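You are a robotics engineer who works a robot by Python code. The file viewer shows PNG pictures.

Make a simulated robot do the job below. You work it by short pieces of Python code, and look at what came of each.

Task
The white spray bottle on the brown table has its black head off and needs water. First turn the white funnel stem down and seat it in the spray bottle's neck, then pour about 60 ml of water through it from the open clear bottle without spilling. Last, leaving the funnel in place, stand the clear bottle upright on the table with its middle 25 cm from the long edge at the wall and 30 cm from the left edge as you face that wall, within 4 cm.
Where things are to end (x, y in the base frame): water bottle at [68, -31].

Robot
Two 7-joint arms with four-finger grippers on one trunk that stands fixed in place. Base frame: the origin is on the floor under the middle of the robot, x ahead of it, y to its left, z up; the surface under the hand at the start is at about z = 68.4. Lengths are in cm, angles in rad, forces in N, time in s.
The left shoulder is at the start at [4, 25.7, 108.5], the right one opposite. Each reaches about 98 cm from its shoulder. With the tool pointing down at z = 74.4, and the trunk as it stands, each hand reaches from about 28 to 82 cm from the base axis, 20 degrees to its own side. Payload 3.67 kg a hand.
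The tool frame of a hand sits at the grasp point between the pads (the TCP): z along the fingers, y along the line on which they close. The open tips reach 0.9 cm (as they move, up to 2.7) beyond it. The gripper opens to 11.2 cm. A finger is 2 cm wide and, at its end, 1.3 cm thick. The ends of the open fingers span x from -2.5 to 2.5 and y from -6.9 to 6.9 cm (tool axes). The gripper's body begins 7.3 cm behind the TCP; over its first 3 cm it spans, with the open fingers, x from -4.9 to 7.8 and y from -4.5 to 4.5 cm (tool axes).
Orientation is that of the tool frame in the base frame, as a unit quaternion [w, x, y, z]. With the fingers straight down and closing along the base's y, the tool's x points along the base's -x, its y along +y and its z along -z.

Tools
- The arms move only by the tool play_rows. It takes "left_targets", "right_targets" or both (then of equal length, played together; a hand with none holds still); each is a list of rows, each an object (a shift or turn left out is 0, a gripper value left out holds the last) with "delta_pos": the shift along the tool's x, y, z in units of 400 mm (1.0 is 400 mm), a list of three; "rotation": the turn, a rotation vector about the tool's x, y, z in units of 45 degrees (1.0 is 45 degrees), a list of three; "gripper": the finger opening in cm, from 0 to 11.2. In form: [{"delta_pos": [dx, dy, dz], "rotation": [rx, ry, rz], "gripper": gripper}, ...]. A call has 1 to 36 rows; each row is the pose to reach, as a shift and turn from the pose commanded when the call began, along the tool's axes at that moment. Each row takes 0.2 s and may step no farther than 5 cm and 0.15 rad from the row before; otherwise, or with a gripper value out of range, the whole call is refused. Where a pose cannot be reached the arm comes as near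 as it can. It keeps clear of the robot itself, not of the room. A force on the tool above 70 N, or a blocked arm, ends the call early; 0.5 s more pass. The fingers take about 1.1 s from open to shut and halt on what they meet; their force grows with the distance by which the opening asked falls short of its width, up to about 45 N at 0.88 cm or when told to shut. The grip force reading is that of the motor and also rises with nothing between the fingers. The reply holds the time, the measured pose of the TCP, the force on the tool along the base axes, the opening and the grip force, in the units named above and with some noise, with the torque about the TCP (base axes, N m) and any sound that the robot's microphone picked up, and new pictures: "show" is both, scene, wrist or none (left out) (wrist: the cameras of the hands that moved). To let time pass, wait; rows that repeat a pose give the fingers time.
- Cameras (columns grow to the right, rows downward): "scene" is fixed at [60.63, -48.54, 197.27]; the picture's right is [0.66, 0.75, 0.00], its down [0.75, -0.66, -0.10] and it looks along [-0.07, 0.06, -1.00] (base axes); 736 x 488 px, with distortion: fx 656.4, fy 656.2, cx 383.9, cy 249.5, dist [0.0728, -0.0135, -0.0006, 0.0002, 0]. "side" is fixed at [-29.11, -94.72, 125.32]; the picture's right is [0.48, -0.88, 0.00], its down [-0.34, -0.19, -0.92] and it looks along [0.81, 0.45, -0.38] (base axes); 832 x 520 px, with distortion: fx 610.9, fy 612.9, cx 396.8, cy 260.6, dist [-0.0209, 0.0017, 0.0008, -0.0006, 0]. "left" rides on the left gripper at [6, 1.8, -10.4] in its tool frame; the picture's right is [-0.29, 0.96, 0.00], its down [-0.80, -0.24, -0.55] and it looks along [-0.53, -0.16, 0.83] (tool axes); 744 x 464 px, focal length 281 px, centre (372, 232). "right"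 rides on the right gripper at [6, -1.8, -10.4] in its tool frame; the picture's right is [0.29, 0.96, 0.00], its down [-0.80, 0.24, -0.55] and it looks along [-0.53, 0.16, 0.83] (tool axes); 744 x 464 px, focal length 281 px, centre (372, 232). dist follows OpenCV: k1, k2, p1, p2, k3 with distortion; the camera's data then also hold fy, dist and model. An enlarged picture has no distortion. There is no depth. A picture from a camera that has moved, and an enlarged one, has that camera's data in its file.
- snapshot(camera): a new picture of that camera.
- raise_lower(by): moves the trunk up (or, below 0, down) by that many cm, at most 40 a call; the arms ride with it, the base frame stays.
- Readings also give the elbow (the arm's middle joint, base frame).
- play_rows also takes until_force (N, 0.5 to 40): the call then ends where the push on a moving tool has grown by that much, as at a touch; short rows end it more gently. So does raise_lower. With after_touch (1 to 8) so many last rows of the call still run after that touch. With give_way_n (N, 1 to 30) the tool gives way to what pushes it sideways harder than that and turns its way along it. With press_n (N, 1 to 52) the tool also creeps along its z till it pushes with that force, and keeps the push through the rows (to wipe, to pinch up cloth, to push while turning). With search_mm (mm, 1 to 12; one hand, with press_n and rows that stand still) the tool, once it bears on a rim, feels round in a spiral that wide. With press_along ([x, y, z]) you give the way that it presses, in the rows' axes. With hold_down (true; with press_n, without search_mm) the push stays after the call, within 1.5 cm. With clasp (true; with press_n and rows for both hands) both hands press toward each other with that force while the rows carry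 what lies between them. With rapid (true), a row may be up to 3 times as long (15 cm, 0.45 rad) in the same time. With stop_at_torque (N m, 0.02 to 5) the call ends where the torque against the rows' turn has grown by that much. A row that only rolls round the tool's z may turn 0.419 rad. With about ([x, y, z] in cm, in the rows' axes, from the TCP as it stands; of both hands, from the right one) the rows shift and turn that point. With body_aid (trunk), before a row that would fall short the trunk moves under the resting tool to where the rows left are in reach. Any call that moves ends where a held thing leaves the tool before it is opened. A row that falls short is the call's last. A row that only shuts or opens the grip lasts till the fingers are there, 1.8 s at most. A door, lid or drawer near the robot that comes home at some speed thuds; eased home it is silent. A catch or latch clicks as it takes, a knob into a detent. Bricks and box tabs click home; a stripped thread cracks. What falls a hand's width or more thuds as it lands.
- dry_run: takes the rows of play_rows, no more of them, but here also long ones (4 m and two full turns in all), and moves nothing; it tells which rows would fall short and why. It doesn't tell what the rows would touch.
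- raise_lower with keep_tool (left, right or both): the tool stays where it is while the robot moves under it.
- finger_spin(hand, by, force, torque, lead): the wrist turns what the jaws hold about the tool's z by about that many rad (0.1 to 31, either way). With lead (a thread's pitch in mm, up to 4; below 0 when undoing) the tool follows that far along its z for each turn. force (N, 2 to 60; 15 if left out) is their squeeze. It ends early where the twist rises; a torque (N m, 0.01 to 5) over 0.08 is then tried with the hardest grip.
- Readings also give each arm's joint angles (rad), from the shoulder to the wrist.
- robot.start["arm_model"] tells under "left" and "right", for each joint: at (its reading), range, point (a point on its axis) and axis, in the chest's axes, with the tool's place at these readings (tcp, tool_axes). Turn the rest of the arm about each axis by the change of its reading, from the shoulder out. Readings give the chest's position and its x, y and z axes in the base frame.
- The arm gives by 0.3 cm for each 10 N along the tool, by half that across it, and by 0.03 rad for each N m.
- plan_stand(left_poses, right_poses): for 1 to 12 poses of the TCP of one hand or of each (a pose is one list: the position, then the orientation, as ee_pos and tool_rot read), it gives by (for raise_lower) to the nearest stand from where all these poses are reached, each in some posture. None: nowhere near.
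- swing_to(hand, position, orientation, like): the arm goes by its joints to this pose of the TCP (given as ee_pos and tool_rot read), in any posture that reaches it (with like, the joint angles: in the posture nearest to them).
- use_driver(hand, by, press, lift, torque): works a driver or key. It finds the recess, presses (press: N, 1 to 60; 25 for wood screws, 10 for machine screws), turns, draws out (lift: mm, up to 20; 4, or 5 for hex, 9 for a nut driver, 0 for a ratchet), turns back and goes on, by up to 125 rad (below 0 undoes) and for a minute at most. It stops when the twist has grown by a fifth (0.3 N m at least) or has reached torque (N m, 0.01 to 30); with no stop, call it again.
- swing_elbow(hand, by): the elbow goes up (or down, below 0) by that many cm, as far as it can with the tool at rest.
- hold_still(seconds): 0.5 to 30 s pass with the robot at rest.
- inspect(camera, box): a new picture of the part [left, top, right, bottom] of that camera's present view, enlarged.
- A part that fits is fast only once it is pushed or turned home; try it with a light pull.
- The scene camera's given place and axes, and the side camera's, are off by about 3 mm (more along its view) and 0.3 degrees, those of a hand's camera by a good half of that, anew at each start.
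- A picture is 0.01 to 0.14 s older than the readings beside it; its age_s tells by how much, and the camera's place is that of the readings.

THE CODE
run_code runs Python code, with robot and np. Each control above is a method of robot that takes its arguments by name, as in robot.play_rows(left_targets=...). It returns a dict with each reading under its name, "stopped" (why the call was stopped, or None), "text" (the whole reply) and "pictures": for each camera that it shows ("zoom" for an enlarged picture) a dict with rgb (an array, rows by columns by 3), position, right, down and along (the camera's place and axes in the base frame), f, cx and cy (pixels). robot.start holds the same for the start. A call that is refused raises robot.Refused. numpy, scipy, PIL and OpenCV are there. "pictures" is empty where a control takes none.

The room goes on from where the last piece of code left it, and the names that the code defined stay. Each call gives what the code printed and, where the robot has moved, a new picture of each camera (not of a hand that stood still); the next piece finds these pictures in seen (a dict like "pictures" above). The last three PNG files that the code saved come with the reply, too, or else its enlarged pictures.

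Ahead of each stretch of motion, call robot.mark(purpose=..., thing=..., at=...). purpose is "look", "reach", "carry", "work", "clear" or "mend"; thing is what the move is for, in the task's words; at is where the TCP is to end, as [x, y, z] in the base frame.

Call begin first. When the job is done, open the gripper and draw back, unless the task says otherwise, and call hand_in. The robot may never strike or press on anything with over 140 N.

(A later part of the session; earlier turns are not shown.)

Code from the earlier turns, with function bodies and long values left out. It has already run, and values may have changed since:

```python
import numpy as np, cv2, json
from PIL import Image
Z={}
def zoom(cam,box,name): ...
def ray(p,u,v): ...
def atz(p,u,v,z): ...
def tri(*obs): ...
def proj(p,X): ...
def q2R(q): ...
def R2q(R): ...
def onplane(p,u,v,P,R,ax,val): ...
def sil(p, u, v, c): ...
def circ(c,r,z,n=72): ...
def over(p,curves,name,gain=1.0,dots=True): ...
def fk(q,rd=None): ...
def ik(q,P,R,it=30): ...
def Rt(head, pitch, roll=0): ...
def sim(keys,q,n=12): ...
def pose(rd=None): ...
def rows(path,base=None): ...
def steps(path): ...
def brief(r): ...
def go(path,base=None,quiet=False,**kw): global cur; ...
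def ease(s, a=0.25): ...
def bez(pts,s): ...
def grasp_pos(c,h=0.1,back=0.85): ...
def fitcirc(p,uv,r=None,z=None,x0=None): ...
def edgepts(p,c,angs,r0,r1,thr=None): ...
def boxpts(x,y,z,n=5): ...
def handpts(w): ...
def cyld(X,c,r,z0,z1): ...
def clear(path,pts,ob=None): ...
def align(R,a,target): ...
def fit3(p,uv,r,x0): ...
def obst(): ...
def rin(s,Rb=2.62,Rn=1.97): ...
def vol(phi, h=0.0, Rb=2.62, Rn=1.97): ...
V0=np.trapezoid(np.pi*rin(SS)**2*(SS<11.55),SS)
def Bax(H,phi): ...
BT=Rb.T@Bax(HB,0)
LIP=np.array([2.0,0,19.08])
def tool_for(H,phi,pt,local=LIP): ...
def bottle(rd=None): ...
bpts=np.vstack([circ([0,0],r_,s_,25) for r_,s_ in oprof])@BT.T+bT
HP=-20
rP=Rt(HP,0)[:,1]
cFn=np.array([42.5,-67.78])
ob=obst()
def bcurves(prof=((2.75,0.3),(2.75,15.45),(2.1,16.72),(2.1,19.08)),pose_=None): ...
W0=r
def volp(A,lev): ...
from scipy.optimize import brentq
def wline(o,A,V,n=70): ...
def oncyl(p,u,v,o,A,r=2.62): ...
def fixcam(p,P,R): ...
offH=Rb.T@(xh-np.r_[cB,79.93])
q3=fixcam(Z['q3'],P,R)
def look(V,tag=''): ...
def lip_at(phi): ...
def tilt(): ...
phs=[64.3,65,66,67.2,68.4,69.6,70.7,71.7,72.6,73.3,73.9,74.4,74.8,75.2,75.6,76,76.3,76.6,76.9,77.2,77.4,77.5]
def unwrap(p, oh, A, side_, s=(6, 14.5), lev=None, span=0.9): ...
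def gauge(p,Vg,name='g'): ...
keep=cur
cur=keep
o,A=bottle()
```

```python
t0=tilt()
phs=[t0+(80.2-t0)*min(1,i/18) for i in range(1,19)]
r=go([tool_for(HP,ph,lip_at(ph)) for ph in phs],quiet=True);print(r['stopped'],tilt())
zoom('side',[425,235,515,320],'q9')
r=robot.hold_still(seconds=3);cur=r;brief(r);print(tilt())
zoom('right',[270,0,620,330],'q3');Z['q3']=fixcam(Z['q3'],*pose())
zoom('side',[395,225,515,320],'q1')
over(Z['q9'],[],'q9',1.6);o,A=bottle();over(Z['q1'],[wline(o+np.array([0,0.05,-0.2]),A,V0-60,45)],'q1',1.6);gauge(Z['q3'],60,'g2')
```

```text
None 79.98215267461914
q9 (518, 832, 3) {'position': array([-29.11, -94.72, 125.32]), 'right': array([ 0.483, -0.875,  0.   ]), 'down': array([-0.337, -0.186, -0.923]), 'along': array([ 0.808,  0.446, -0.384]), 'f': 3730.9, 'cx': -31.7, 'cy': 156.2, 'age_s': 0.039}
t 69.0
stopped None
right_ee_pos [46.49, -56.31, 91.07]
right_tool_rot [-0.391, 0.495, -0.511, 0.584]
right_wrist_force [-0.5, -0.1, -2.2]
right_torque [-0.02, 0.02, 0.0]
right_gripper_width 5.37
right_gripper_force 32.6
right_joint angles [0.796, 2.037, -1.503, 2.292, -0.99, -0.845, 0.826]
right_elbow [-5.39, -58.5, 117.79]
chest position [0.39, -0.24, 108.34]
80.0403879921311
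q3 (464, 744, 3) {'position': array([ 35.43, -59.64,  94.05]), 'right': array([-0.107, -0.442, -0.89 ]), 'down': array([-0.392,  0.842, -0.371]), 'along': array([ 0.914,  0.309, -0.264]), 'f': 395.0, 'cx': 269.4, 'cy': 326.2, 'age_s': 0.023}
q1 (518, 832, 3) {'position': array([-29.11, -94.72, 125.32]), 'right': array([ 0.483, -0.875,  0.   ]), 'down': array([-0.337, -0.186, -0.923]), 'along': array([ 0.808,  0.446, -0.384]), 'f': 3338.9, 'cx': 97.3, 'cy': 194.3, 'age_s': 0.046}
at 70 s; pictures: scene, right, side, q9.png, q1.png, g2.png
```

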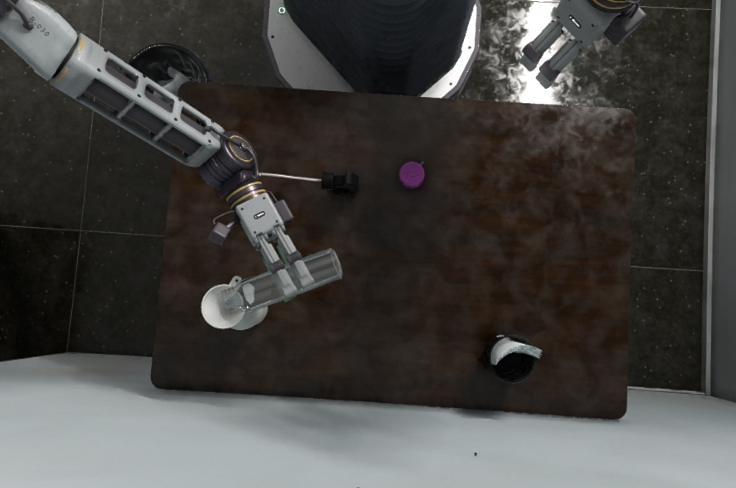

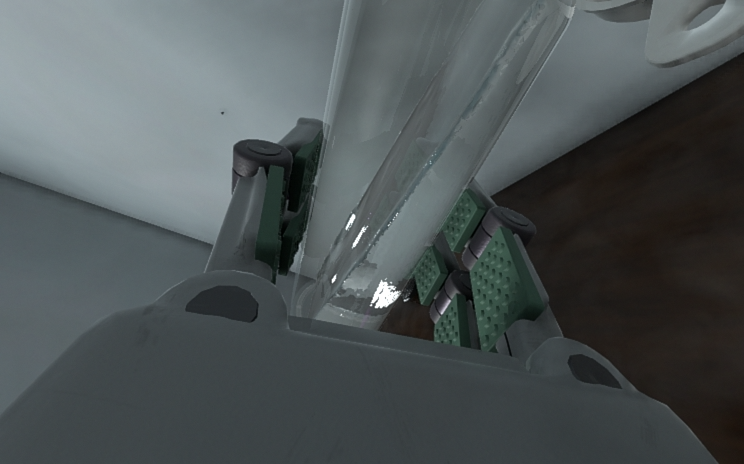

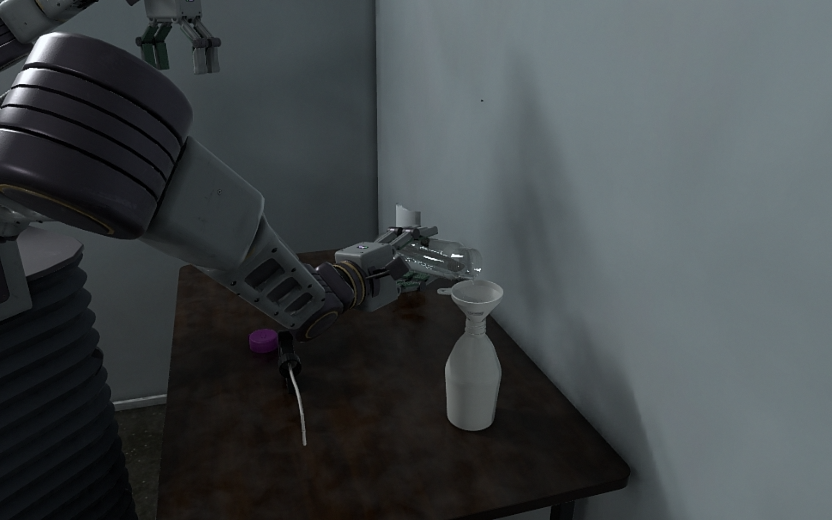

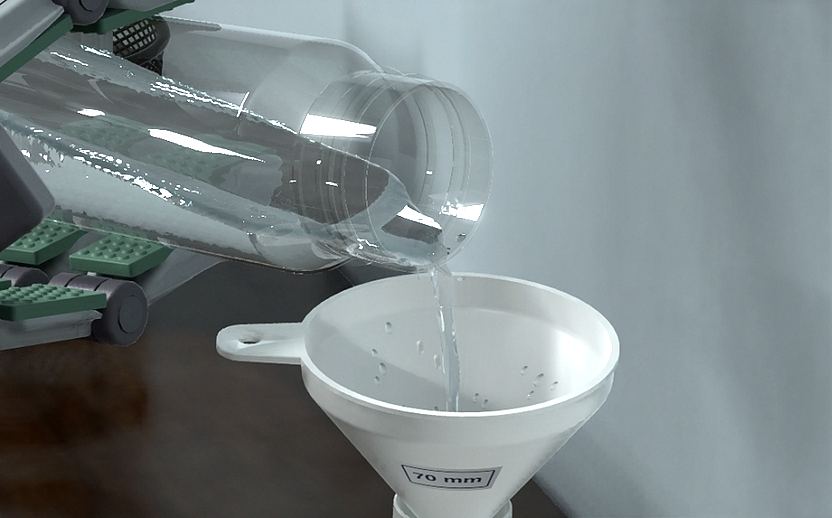

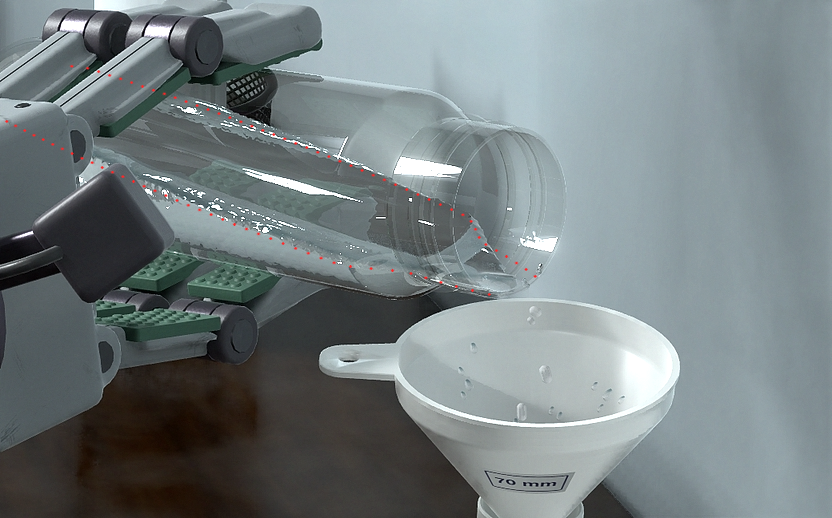

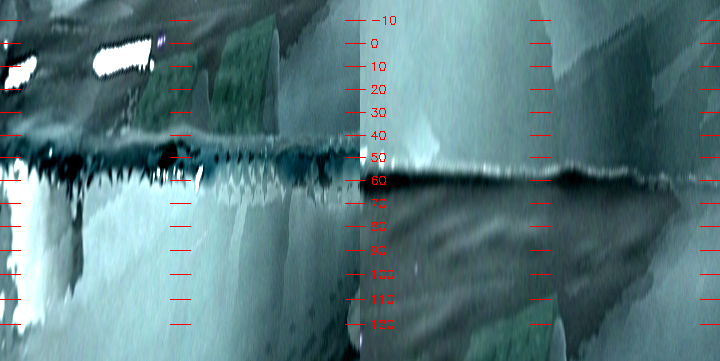

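```python
zoom('right',[270,0,620,330],'q3');Z['q3']=fixcam(Z['q3'],*pose())
zoom('side',[425,235,515,320],'q9');zoom('scene',[185,265,285,345],'q2')
over(Z['q9'],[],'q9',1.6);gauge(Z['q3'],60,'g2')
```

```text
q3 (464, 744, 3) {'position': array([ 35.43, -59.64,  94.05]), 'right': array([-0.107, -0.442, -0.89 ]), 'down': array([-0.392,  0.842, -0.371]), 'along': array([ 0.914,  0.309, -0.264]), 'f': 395.0, 'cx': 269.4, 'cy': 326.2, 'age_s': 0.026}
q9 (518, 832, 3) {'position': array([-29.11, -94.72, 125.32]), 'right': array([ 0.483, -0.875,  0.   ]), 'down': array([-0.337, -0.186, -0.923]), 'along': array([ 0.808,  0.446, -0.384]), 'f': 3730.9, 'cx': -31.7, 'cy': 156.2, 'age_s': 0.037}
q2 (486, 736, 3) {'position': array([ 60.63, -48.54, 197.27]), 'right': array([0.663, 0.749, 0.   ]), 'down': array([ 0.745, -0.66 , -0.096]), 'along': array([-0.072,  0.063, -0.995]), 'f': 3998.3, 'cx': 1270.2, 'cy': -94.2, 'age_s': 0.044}
at 71 s; pictures: q2.png, q9.png, g2.png
```

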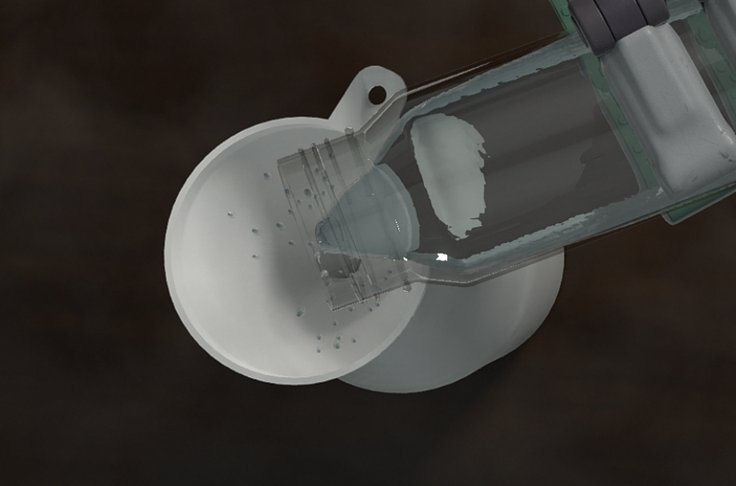

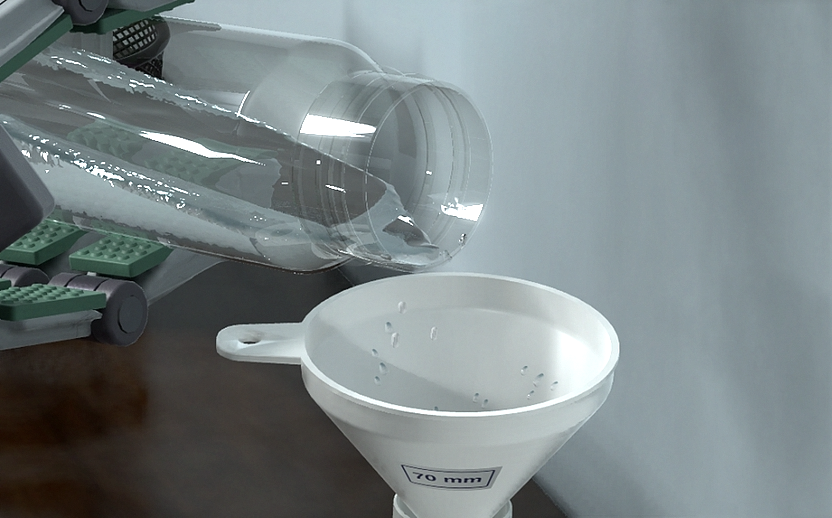

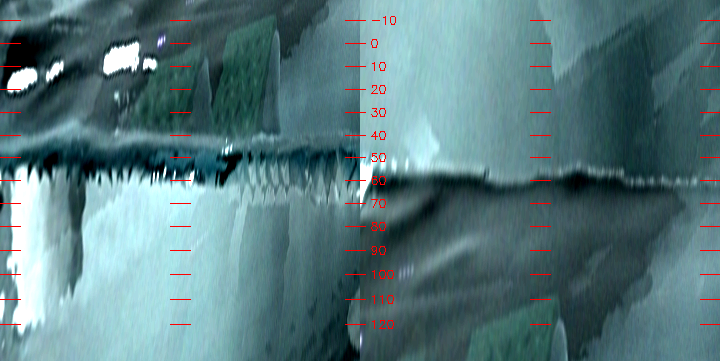

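```python
base=tool_for(HP,80.0,lip_at(80.0))
phs=[80.15,80.3]+[80.35]*12+[80.2,79.8,79,78,76.8,75.5,74,72.5,71,69.5,68,66.7,65.6,64.8,64.3,64]
r=go([tool_for(HP,ph,lip_at(ph)) for ph in phs],base=base);print(tilt())
zoom('right',[270,0,620,330],'q3');Z['q3']=fixcam(Z['q3'],*pose())
zoom('side',[395,225,515,320],'q1');o,A=bottle()
over(Z['q1'],[wline(o+np.array([0,0.05,-0.2]),A,V0-60,45)],'q1',1.6);over(Z['q3'],[wline(o+pose()[1]@offH,A,V0-60,45)],'q3',1.7);gauge(Z['q3'],60,'g3')
```

```text
t 77.0
stopped None
right_ee_pos [46.6, -56.38, 88.92]
right_tool_rot [-0.298, 0.568, -0.452, 0.62]
right_wrist_force [-0.3, 0.0, -1.9]
right_torque [-0.05, 0.0, 0.01]
right_gripper_width 5.37
right_gripper_force 32.9
right_joint angles [0.731, 2.005, -1.477, 2.278, -0.956, -0.866, 0.536]
right_elbow [-3.63, -58.97, 117.68]
chest position [0.41, -0.25, 108.34]
>> right joints allow a turn about the tool's z of: [2.618, -4.189]
64.33995470932753
q3 (464, 744, 3) {'position': array([ 35.74, -58.61,  93.71]), 'right': array([-0.188, -0.651, -0.735]), 'down': array([-0.432,  0.727, -0.534]), 'along': array([ 0.882,  0.218, -0.418]), 'f': 395.0, 'cx': 269.4, 'cy': 326.2, 'age_s': 0.023}
q1 (518, 832, 3) {'position': array([-29.11, -94.72, 125.32]), 'right': array([ 0.483, -0.875,  0.   ]), 'down': array([-0.337, -0.186, -0.923]), 'along': array([ 0.808,  0.446, -0.384]), 'f': 3338.9, 'cx': 97.3, 'cy': 194.3, 'age_s': 0.034}
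at 77 s; pictures: scene, right, side, q1.png, q3.png, g3.png
```

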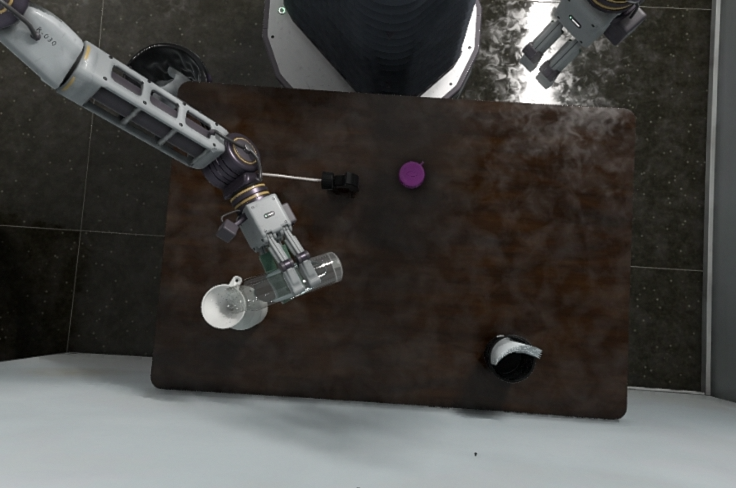

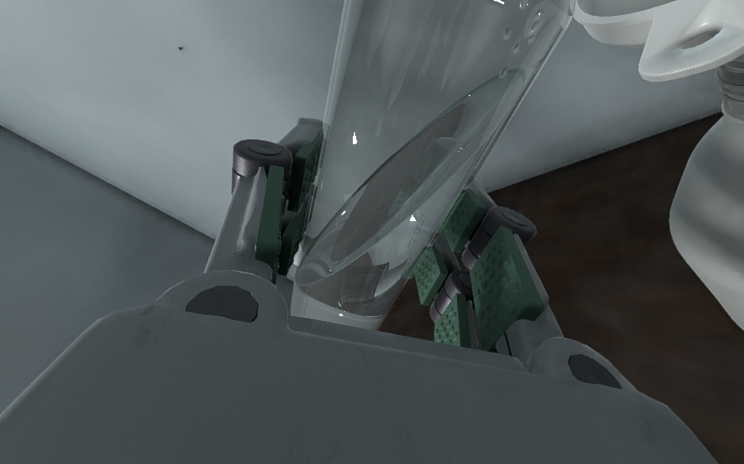

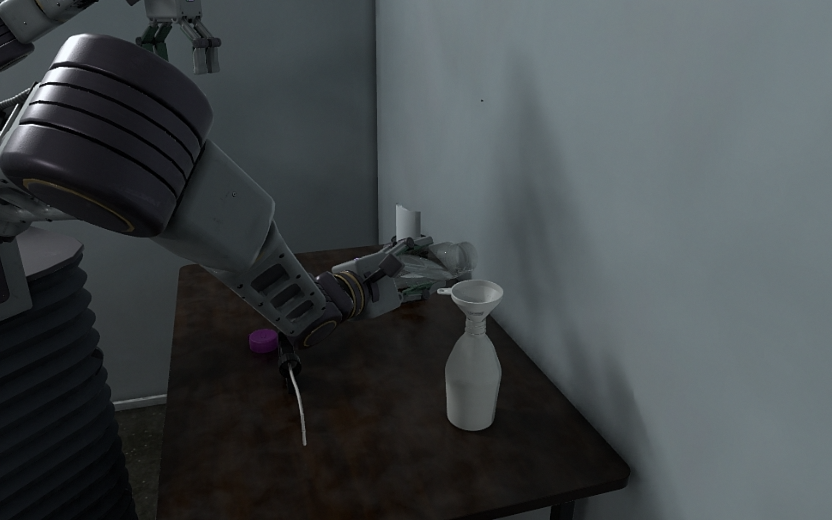

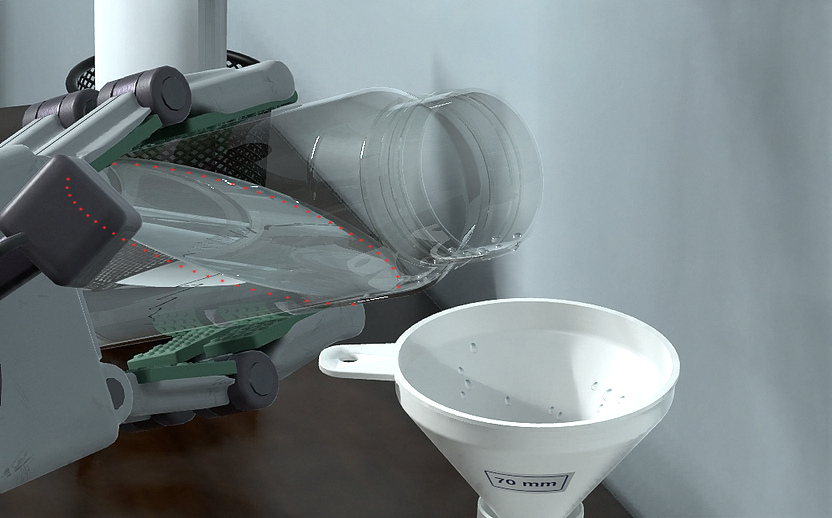

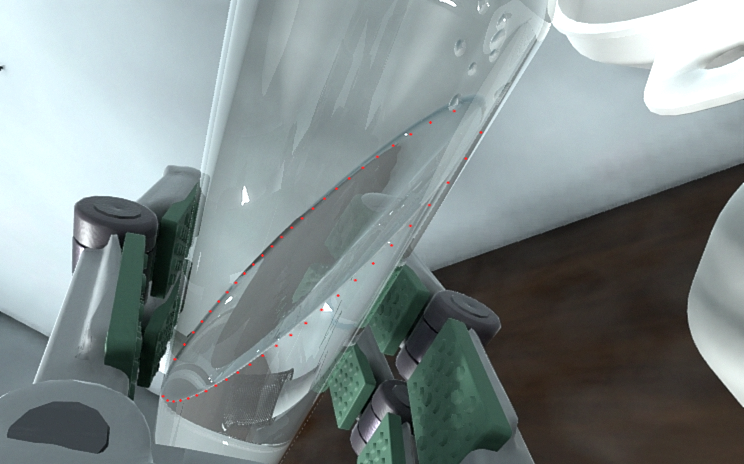

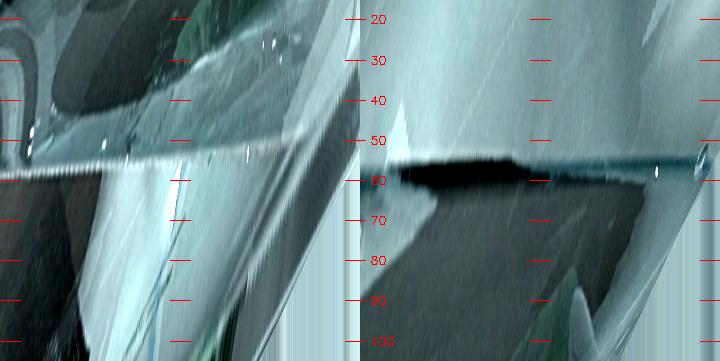

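```python
zoom('right',[285,55,540,300],'q3');Z['q3']=fixcam(Z['q3'],*pose())
over(Z['q3'],[],'q3',1.7);gauge(Z['q3'],60,'g3')
zoom('scene',[170,245,320,365],'q2');over(Z['q2'],[],'q2',1.7)
```

```text
q3 (464, 744, 3) {'position': array([ 35.74, -58.61,  93.71]), 'right': array([-0.188, -0.651, -0.735]), 'down': array([-0.432,  0.727, -0.534]), 'along': array([ 0.882,  0.218, -0.418]), 'f': 532.0, 'cx': 295.3, 'cy': 335.2, 'age_s': 0.023}
q2 (486, 736, 3) {'position': array([ 60.63, -48.54, 197.27]), 'right': array([0.663, 0.749, 0.   ]), 'down': array([ 0.745, -0.66 , -0.096]), 'along': array([-0.072,  0.063, -0.995]), 'f': 2666.4, 'cx': 928.7, 'cy': 18.1, 'age_s': 0.041}
at 77 s; pictures: q3.png, g3.png, q2.png
```

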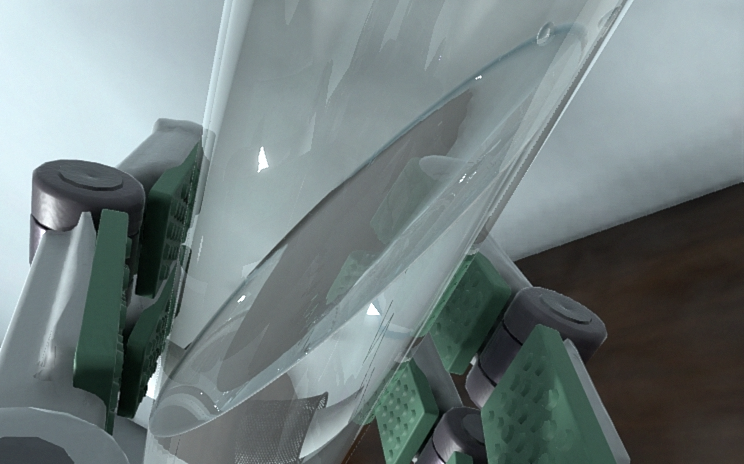

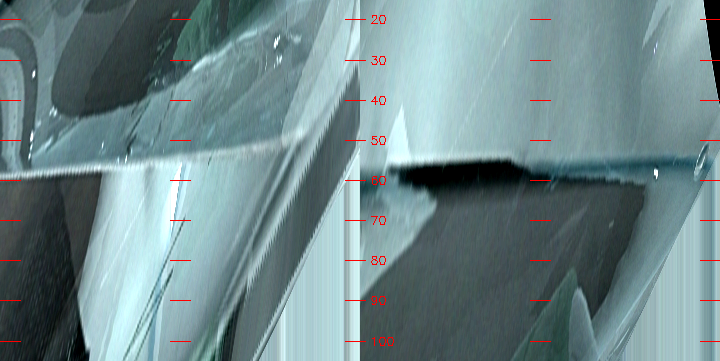

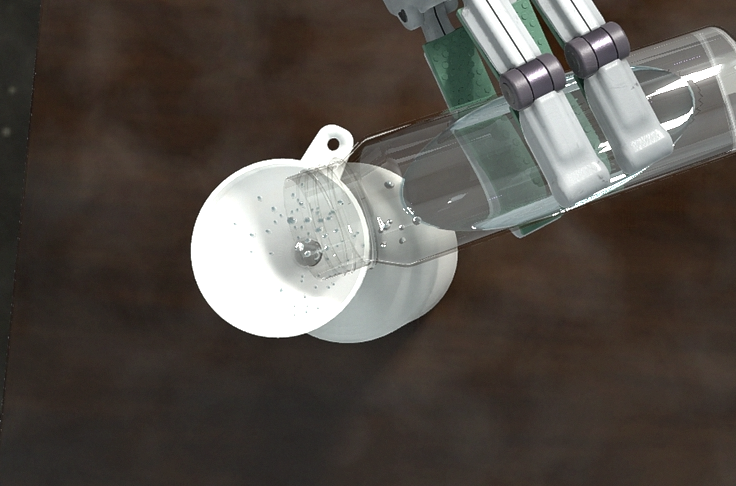

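```python
HF=-15
PF,RF=tool_for(HF,0,[68,-31,68.38],np.zeros(3));print(PF)
P,R=pose();t0=tilt();N=30;path=[]
PA=PF+[0,0,1.0]
for i in range(1,N+1):
    s=float(ease(i/N,0.3));sr=float(ease((i-1)/19,0.35))
    path.append((bez([P,P+[4,7,2.5],PA+[-2,-2,9],PA],s),Bax(HP+(HF-HP)*s,t0*(1-sr))@BT.T))
print(steps(path),clear(path,np.vstack([bpts,handpts(5.4)]),ob),[clear([p],bpts,ob)['funnel'] for p in path[:12]])
d=robot.dry_run(right_targets=rows(path))['text'];print(d)
if d.startswith('every') and clear(path,bpts,ob)['funnel']>=0.6:
    robot.mark(purpose='carry',thing='clear bottle',at=PF.round(1).tolist())
    r=go(path,quiet=True);print(r['stopped'],r['right_ee_pos'],r['right_wrist_force'],tilt())
    if r['stopped'] is None:
        r=go([(PF+[0,0,dz],RF) for dz in (0.75,0.5,0.35,0.2,0.1,0,-0.1,-0.2,-0.3,-0.4)],until_force=2.0);print(tilt(),bottle()[0])
zoom('scene',[430,225,540,315],'f1');over(Z['f1'],[],'f1',1.6)
```

```text
[ 67.936 -31.042  76.25 ]
(30, np.float64(2.07), 0.091) {'spray': 5.4, 'funnel': 0.8, 'cup': 7.8, 'head': 8.8, 'cap': 5.2, 'table': 1.0, 'wall': 14.9} [0.8, 1.0, 1.4, 2.1, 3.0, 4.1, 5.5, 7.3, 9.3, 11.5, 13.8, 16.1]
every row is in reach
None [67.86, -30.94, 77.05] [0.3, -0.3, -2.0] 0.3930582679929155
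t 85.5
stopped stopped in row 8 (right hand): the force on the tool changed by as much as was asked; the commanded pose now lies on the row's line, as far along as the tool got
right_ee_pos [68.11, -31.2, 76.35]
right_tool_rot [0.084, 0.748, -0.094, 0.651]
right_wrist_force [0.4, 0.9, -0.3]
right_torque [0.01, 0.04, 0.02]
right_gripper_width 5.37
right_gripper_force 33.2
right_joint angles [0.682, 0.951, -1.22, 1.819, -0.564, -1.089, -1.353]
right_elbow [19.03, -52.45, 91.45]
chest position [0.32, -0.18, 108.52]
>> right joints allow a turn about the tool's z of: [5.061, -2.269]
>> stopped in row 8 (right hand): the force on the tool changed by as much as was asked; the commanded pose now lies on the row's line, as far along as the tool got
0.13686598596433297 [ 68.177 -31.139  68.48 ]
f1 (486, 736, 3) {'position': array([ 60.63, -48.54, 197.27]), 'right': array([0.663, 0.749, 0.   ]), 'down': array([ 0.745, -0.66 , -0.096]), 'along': array([-0.072,  0.063, -0.995]), 'f': 3548.0, 'cx': -176.6, 'cy': 132.5, 'age_s': 0.03}
at 86 s; pictures: scene, right, side, f1.png
```

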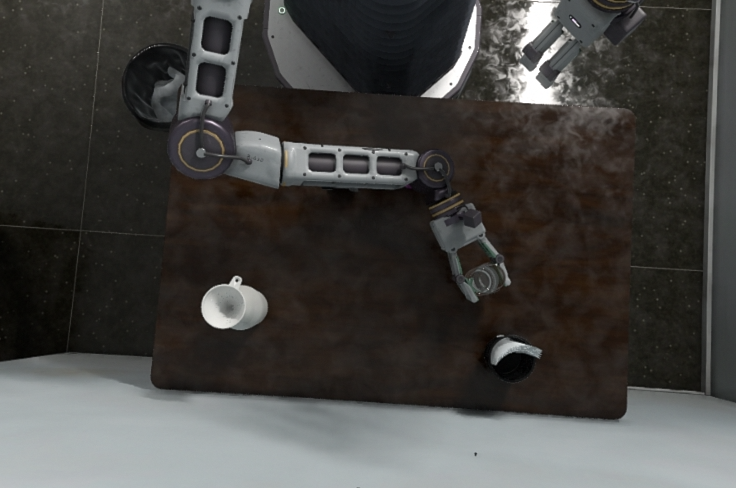

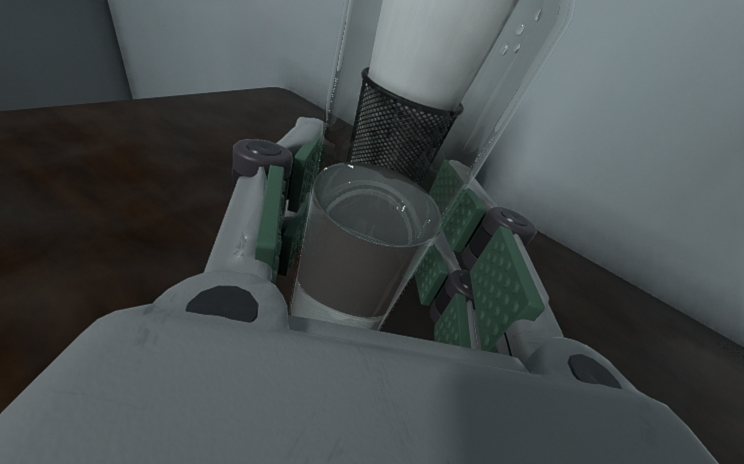

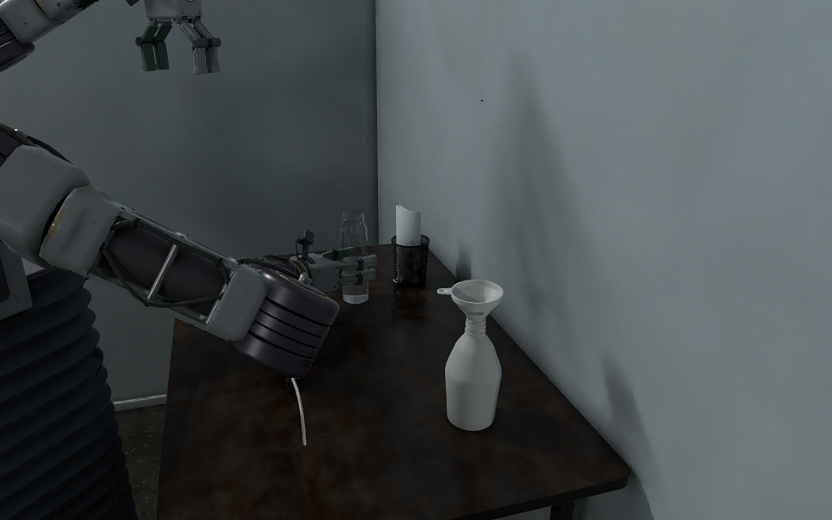

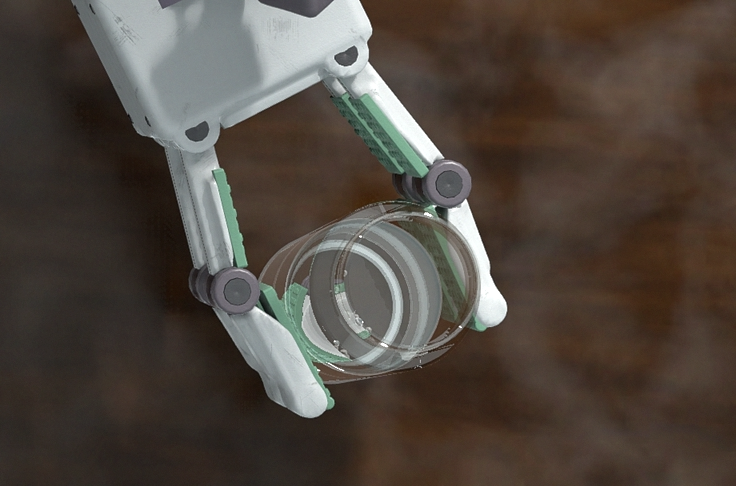

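```python
zoom('right',[300,155,455,255],'r12');P,R=pose();p12=fixcam(Z['r12'],P,R);o,A=bottle();oh=o+R@offH
over(p12,[circ(oh+A[:,2]*8.8,2.62,oh[2]+11.55-v/21.57,60) for v in (60,)],'r12',1.8)
```

```text
r12 (464, 744, 3) {'position': array([ 59.46, -26.91,  83.57]), 'right': array([-0.202, -0.936,  0.289]), 'down': array([-0.695, -0.071, -0.715]), 'along': array([ 0.69 , -0.345, -0.636]), 'f': 1303.5, 'cx': 346.5, 'cy': 357.3, 'age_s': 0.046}
at 86 s; pictures: r12.png
```

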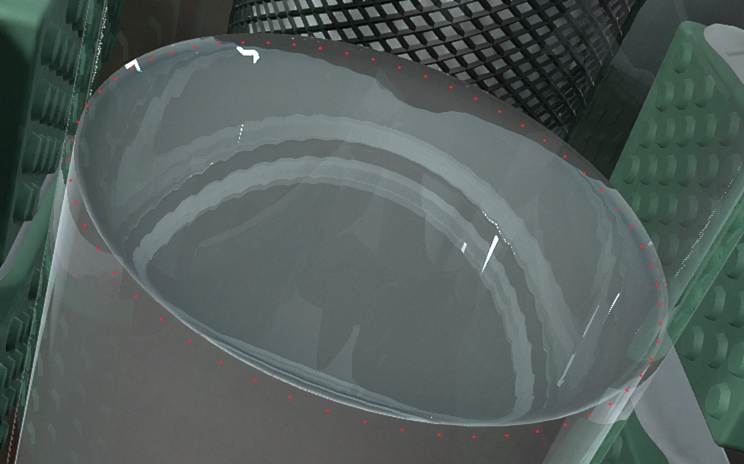

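```python
P,R=pose();fF=Rt(HF,0)[:,2]
E=P-14*fF+[0,0,12]
N=13
path=[(P,R,8.5)]+[(bez([P,P-9*fF+[0,0,2.5],E],float(ease(i/N,0.3))),R,11.2) for i in range(1,N+1)]
cB=np.array([68.15,-31.1]);print(steps(path),clear(path,handpts(8.5)),clear(path,handpts(11.2)))
d=robot.dry_run(right_targets=rows(path))['text'];print(d)
if d.startswith('every'):
    robot.mark(purpose='clear',thing='clear bottle',at=E.round(1).tolist())
    r=go(path)
zoom('scene',[170,130,570,420],'f2');over(Z['f2'],[circ([68,-31],4,68.4)],'f2',1.6)
zoom('side',[325,195,535,445],'f3');over(Z['f3'],[],'f3',1.6)
zoom('side',[430,265,520,365],'f4');over(Z['f4'],[],'f4',1.5)
```

```text
(14, np.float64(2.13), 0.0) {'spray': 31.6, 'funnel': 31.1, 'clear': 1.3, 'cup': 7.9, 'head': 8.1, 'cap': 4.4, 'table': 4.1, 'wall': 18.4} {'spray': 30.3, 'funnel': 29.8, 'clear': 2.7, 'cup': 8.3, 'head': 8.1, 'cap': 4.4, 'table': 4.1, 'wall': 17.7}
every row is in reach
t 88.9
stopped None
right_ee_pos [54.66, -27.57, 88.44]
right_tool_rot [0.084, 0.748, -0.095, 0.651]
right_wrist_force [0.0, 0.9, -0.1]
right_torque [0.0, 0.0, -0.01]
right_gripper_width 11.22
right_gripper_force 0.0
right_joint angles [0.634, 1.189, -1.15, 2.393, -0.436, -1.398, -1.515]
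right_elbow [14.44, -57.31, 96.64]
chest position [0.35, -0.15, 108.52]
>> right joints allow a turn about the tool's z of: [5.76, -1.571]
f2 (486, 736, 3) {'position': array([ 60.63, -48.54, 197.27]), 'right': array([0.663, 0.749, 0.   ]), 'down': array([ 0.745, -0.66 , -0.096]), 'along': array([-0.072,  0.063, -0.995]), 'f': 1104.4, 'cx': 390.9, 'cy': 200.5, 'age_s': 0.043}
f3 (518, 832, 3) {'position': array([-29.11, -94.72, 125.32]), 'right': array([ 0.483, -0.875,  0.   ]), 'down': array([-0.337, -0.186, -0.923]), 'along': array([ 0.808,  0.446, -0.384]), 'f': 1268.0, 'cx': 346.6, 'cy': 136.0, 'age_s': 0.036}
f4 (518, 832, 3) {'position': array([-29.11, -94.72, 125.32]), 'right': array([ 0.483, -0.875,  0.   ]), 'down': array([-0.337, -0.186, -0.923]), 'along': array([ 0.808,  0.446, -0.384]), 'f': 3172.2, 'cx': 9.3, 'cy': -22.8, 'age_s': 0.036}
at 89 s; pictures: scene, right, side, f2.png, f3.png, f4.png
```

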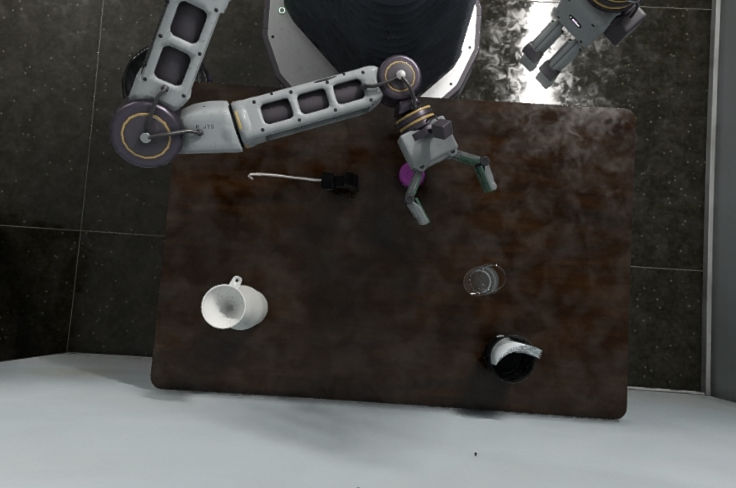

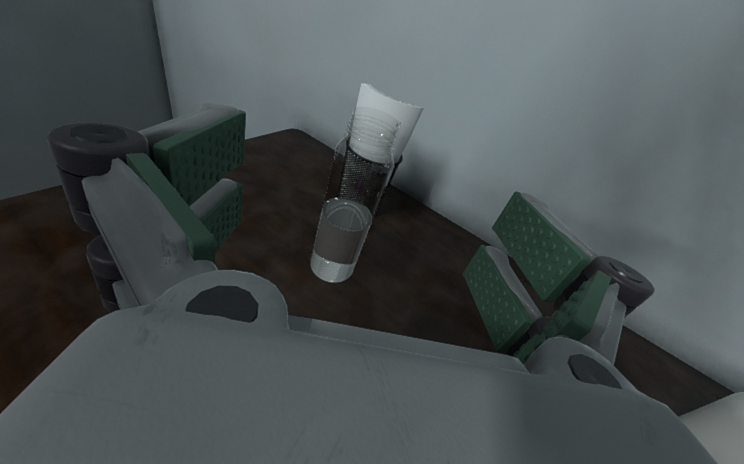

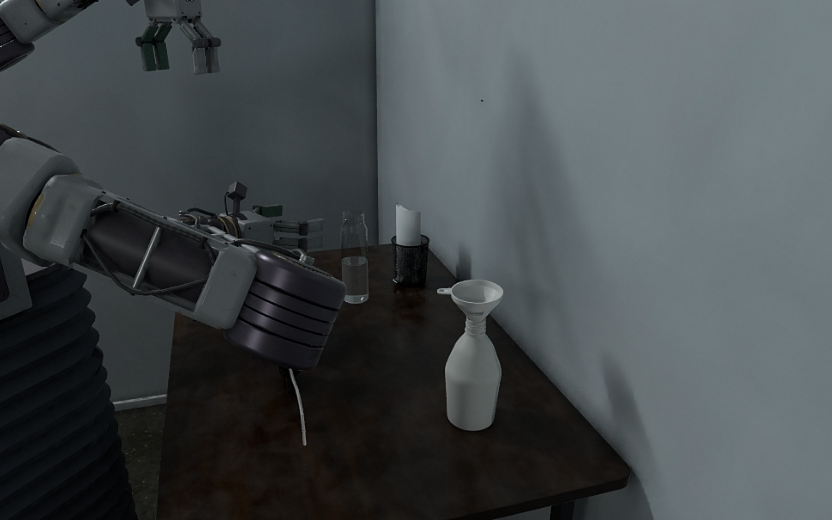

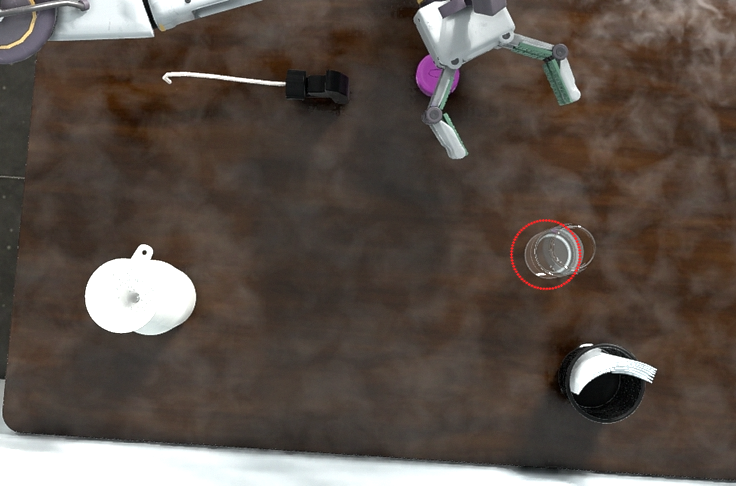

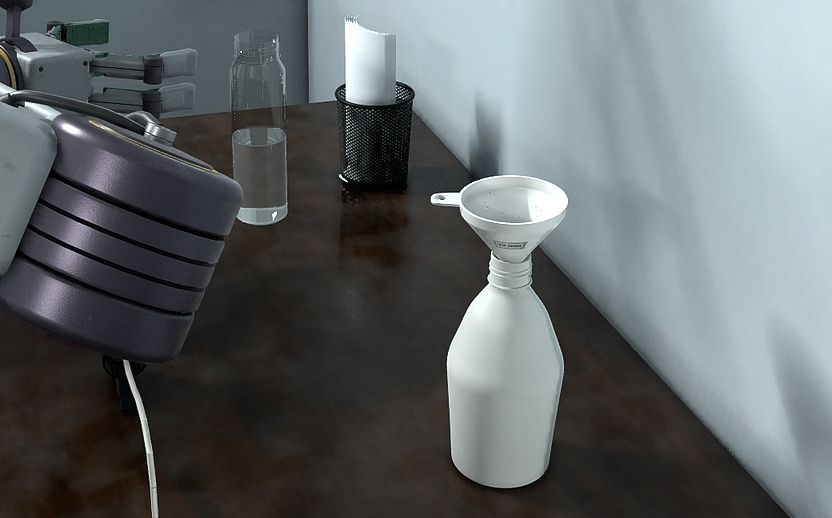

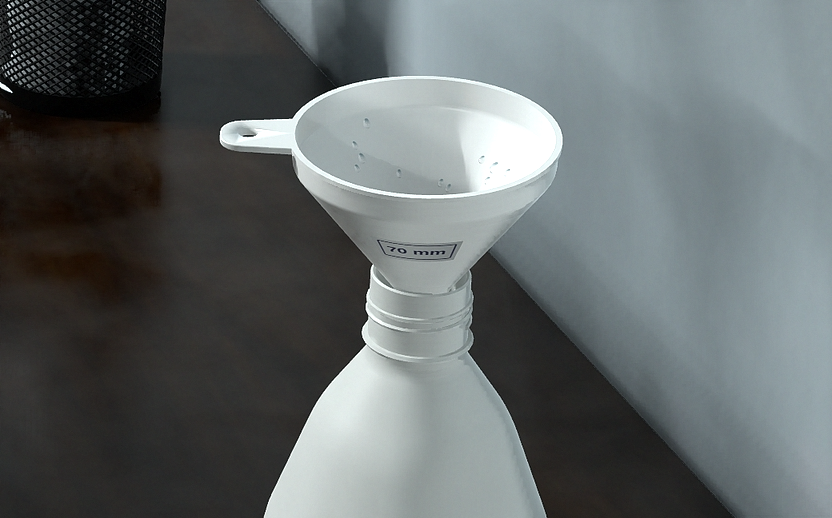

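Request:
hand_in()

```text
Handed in.
```

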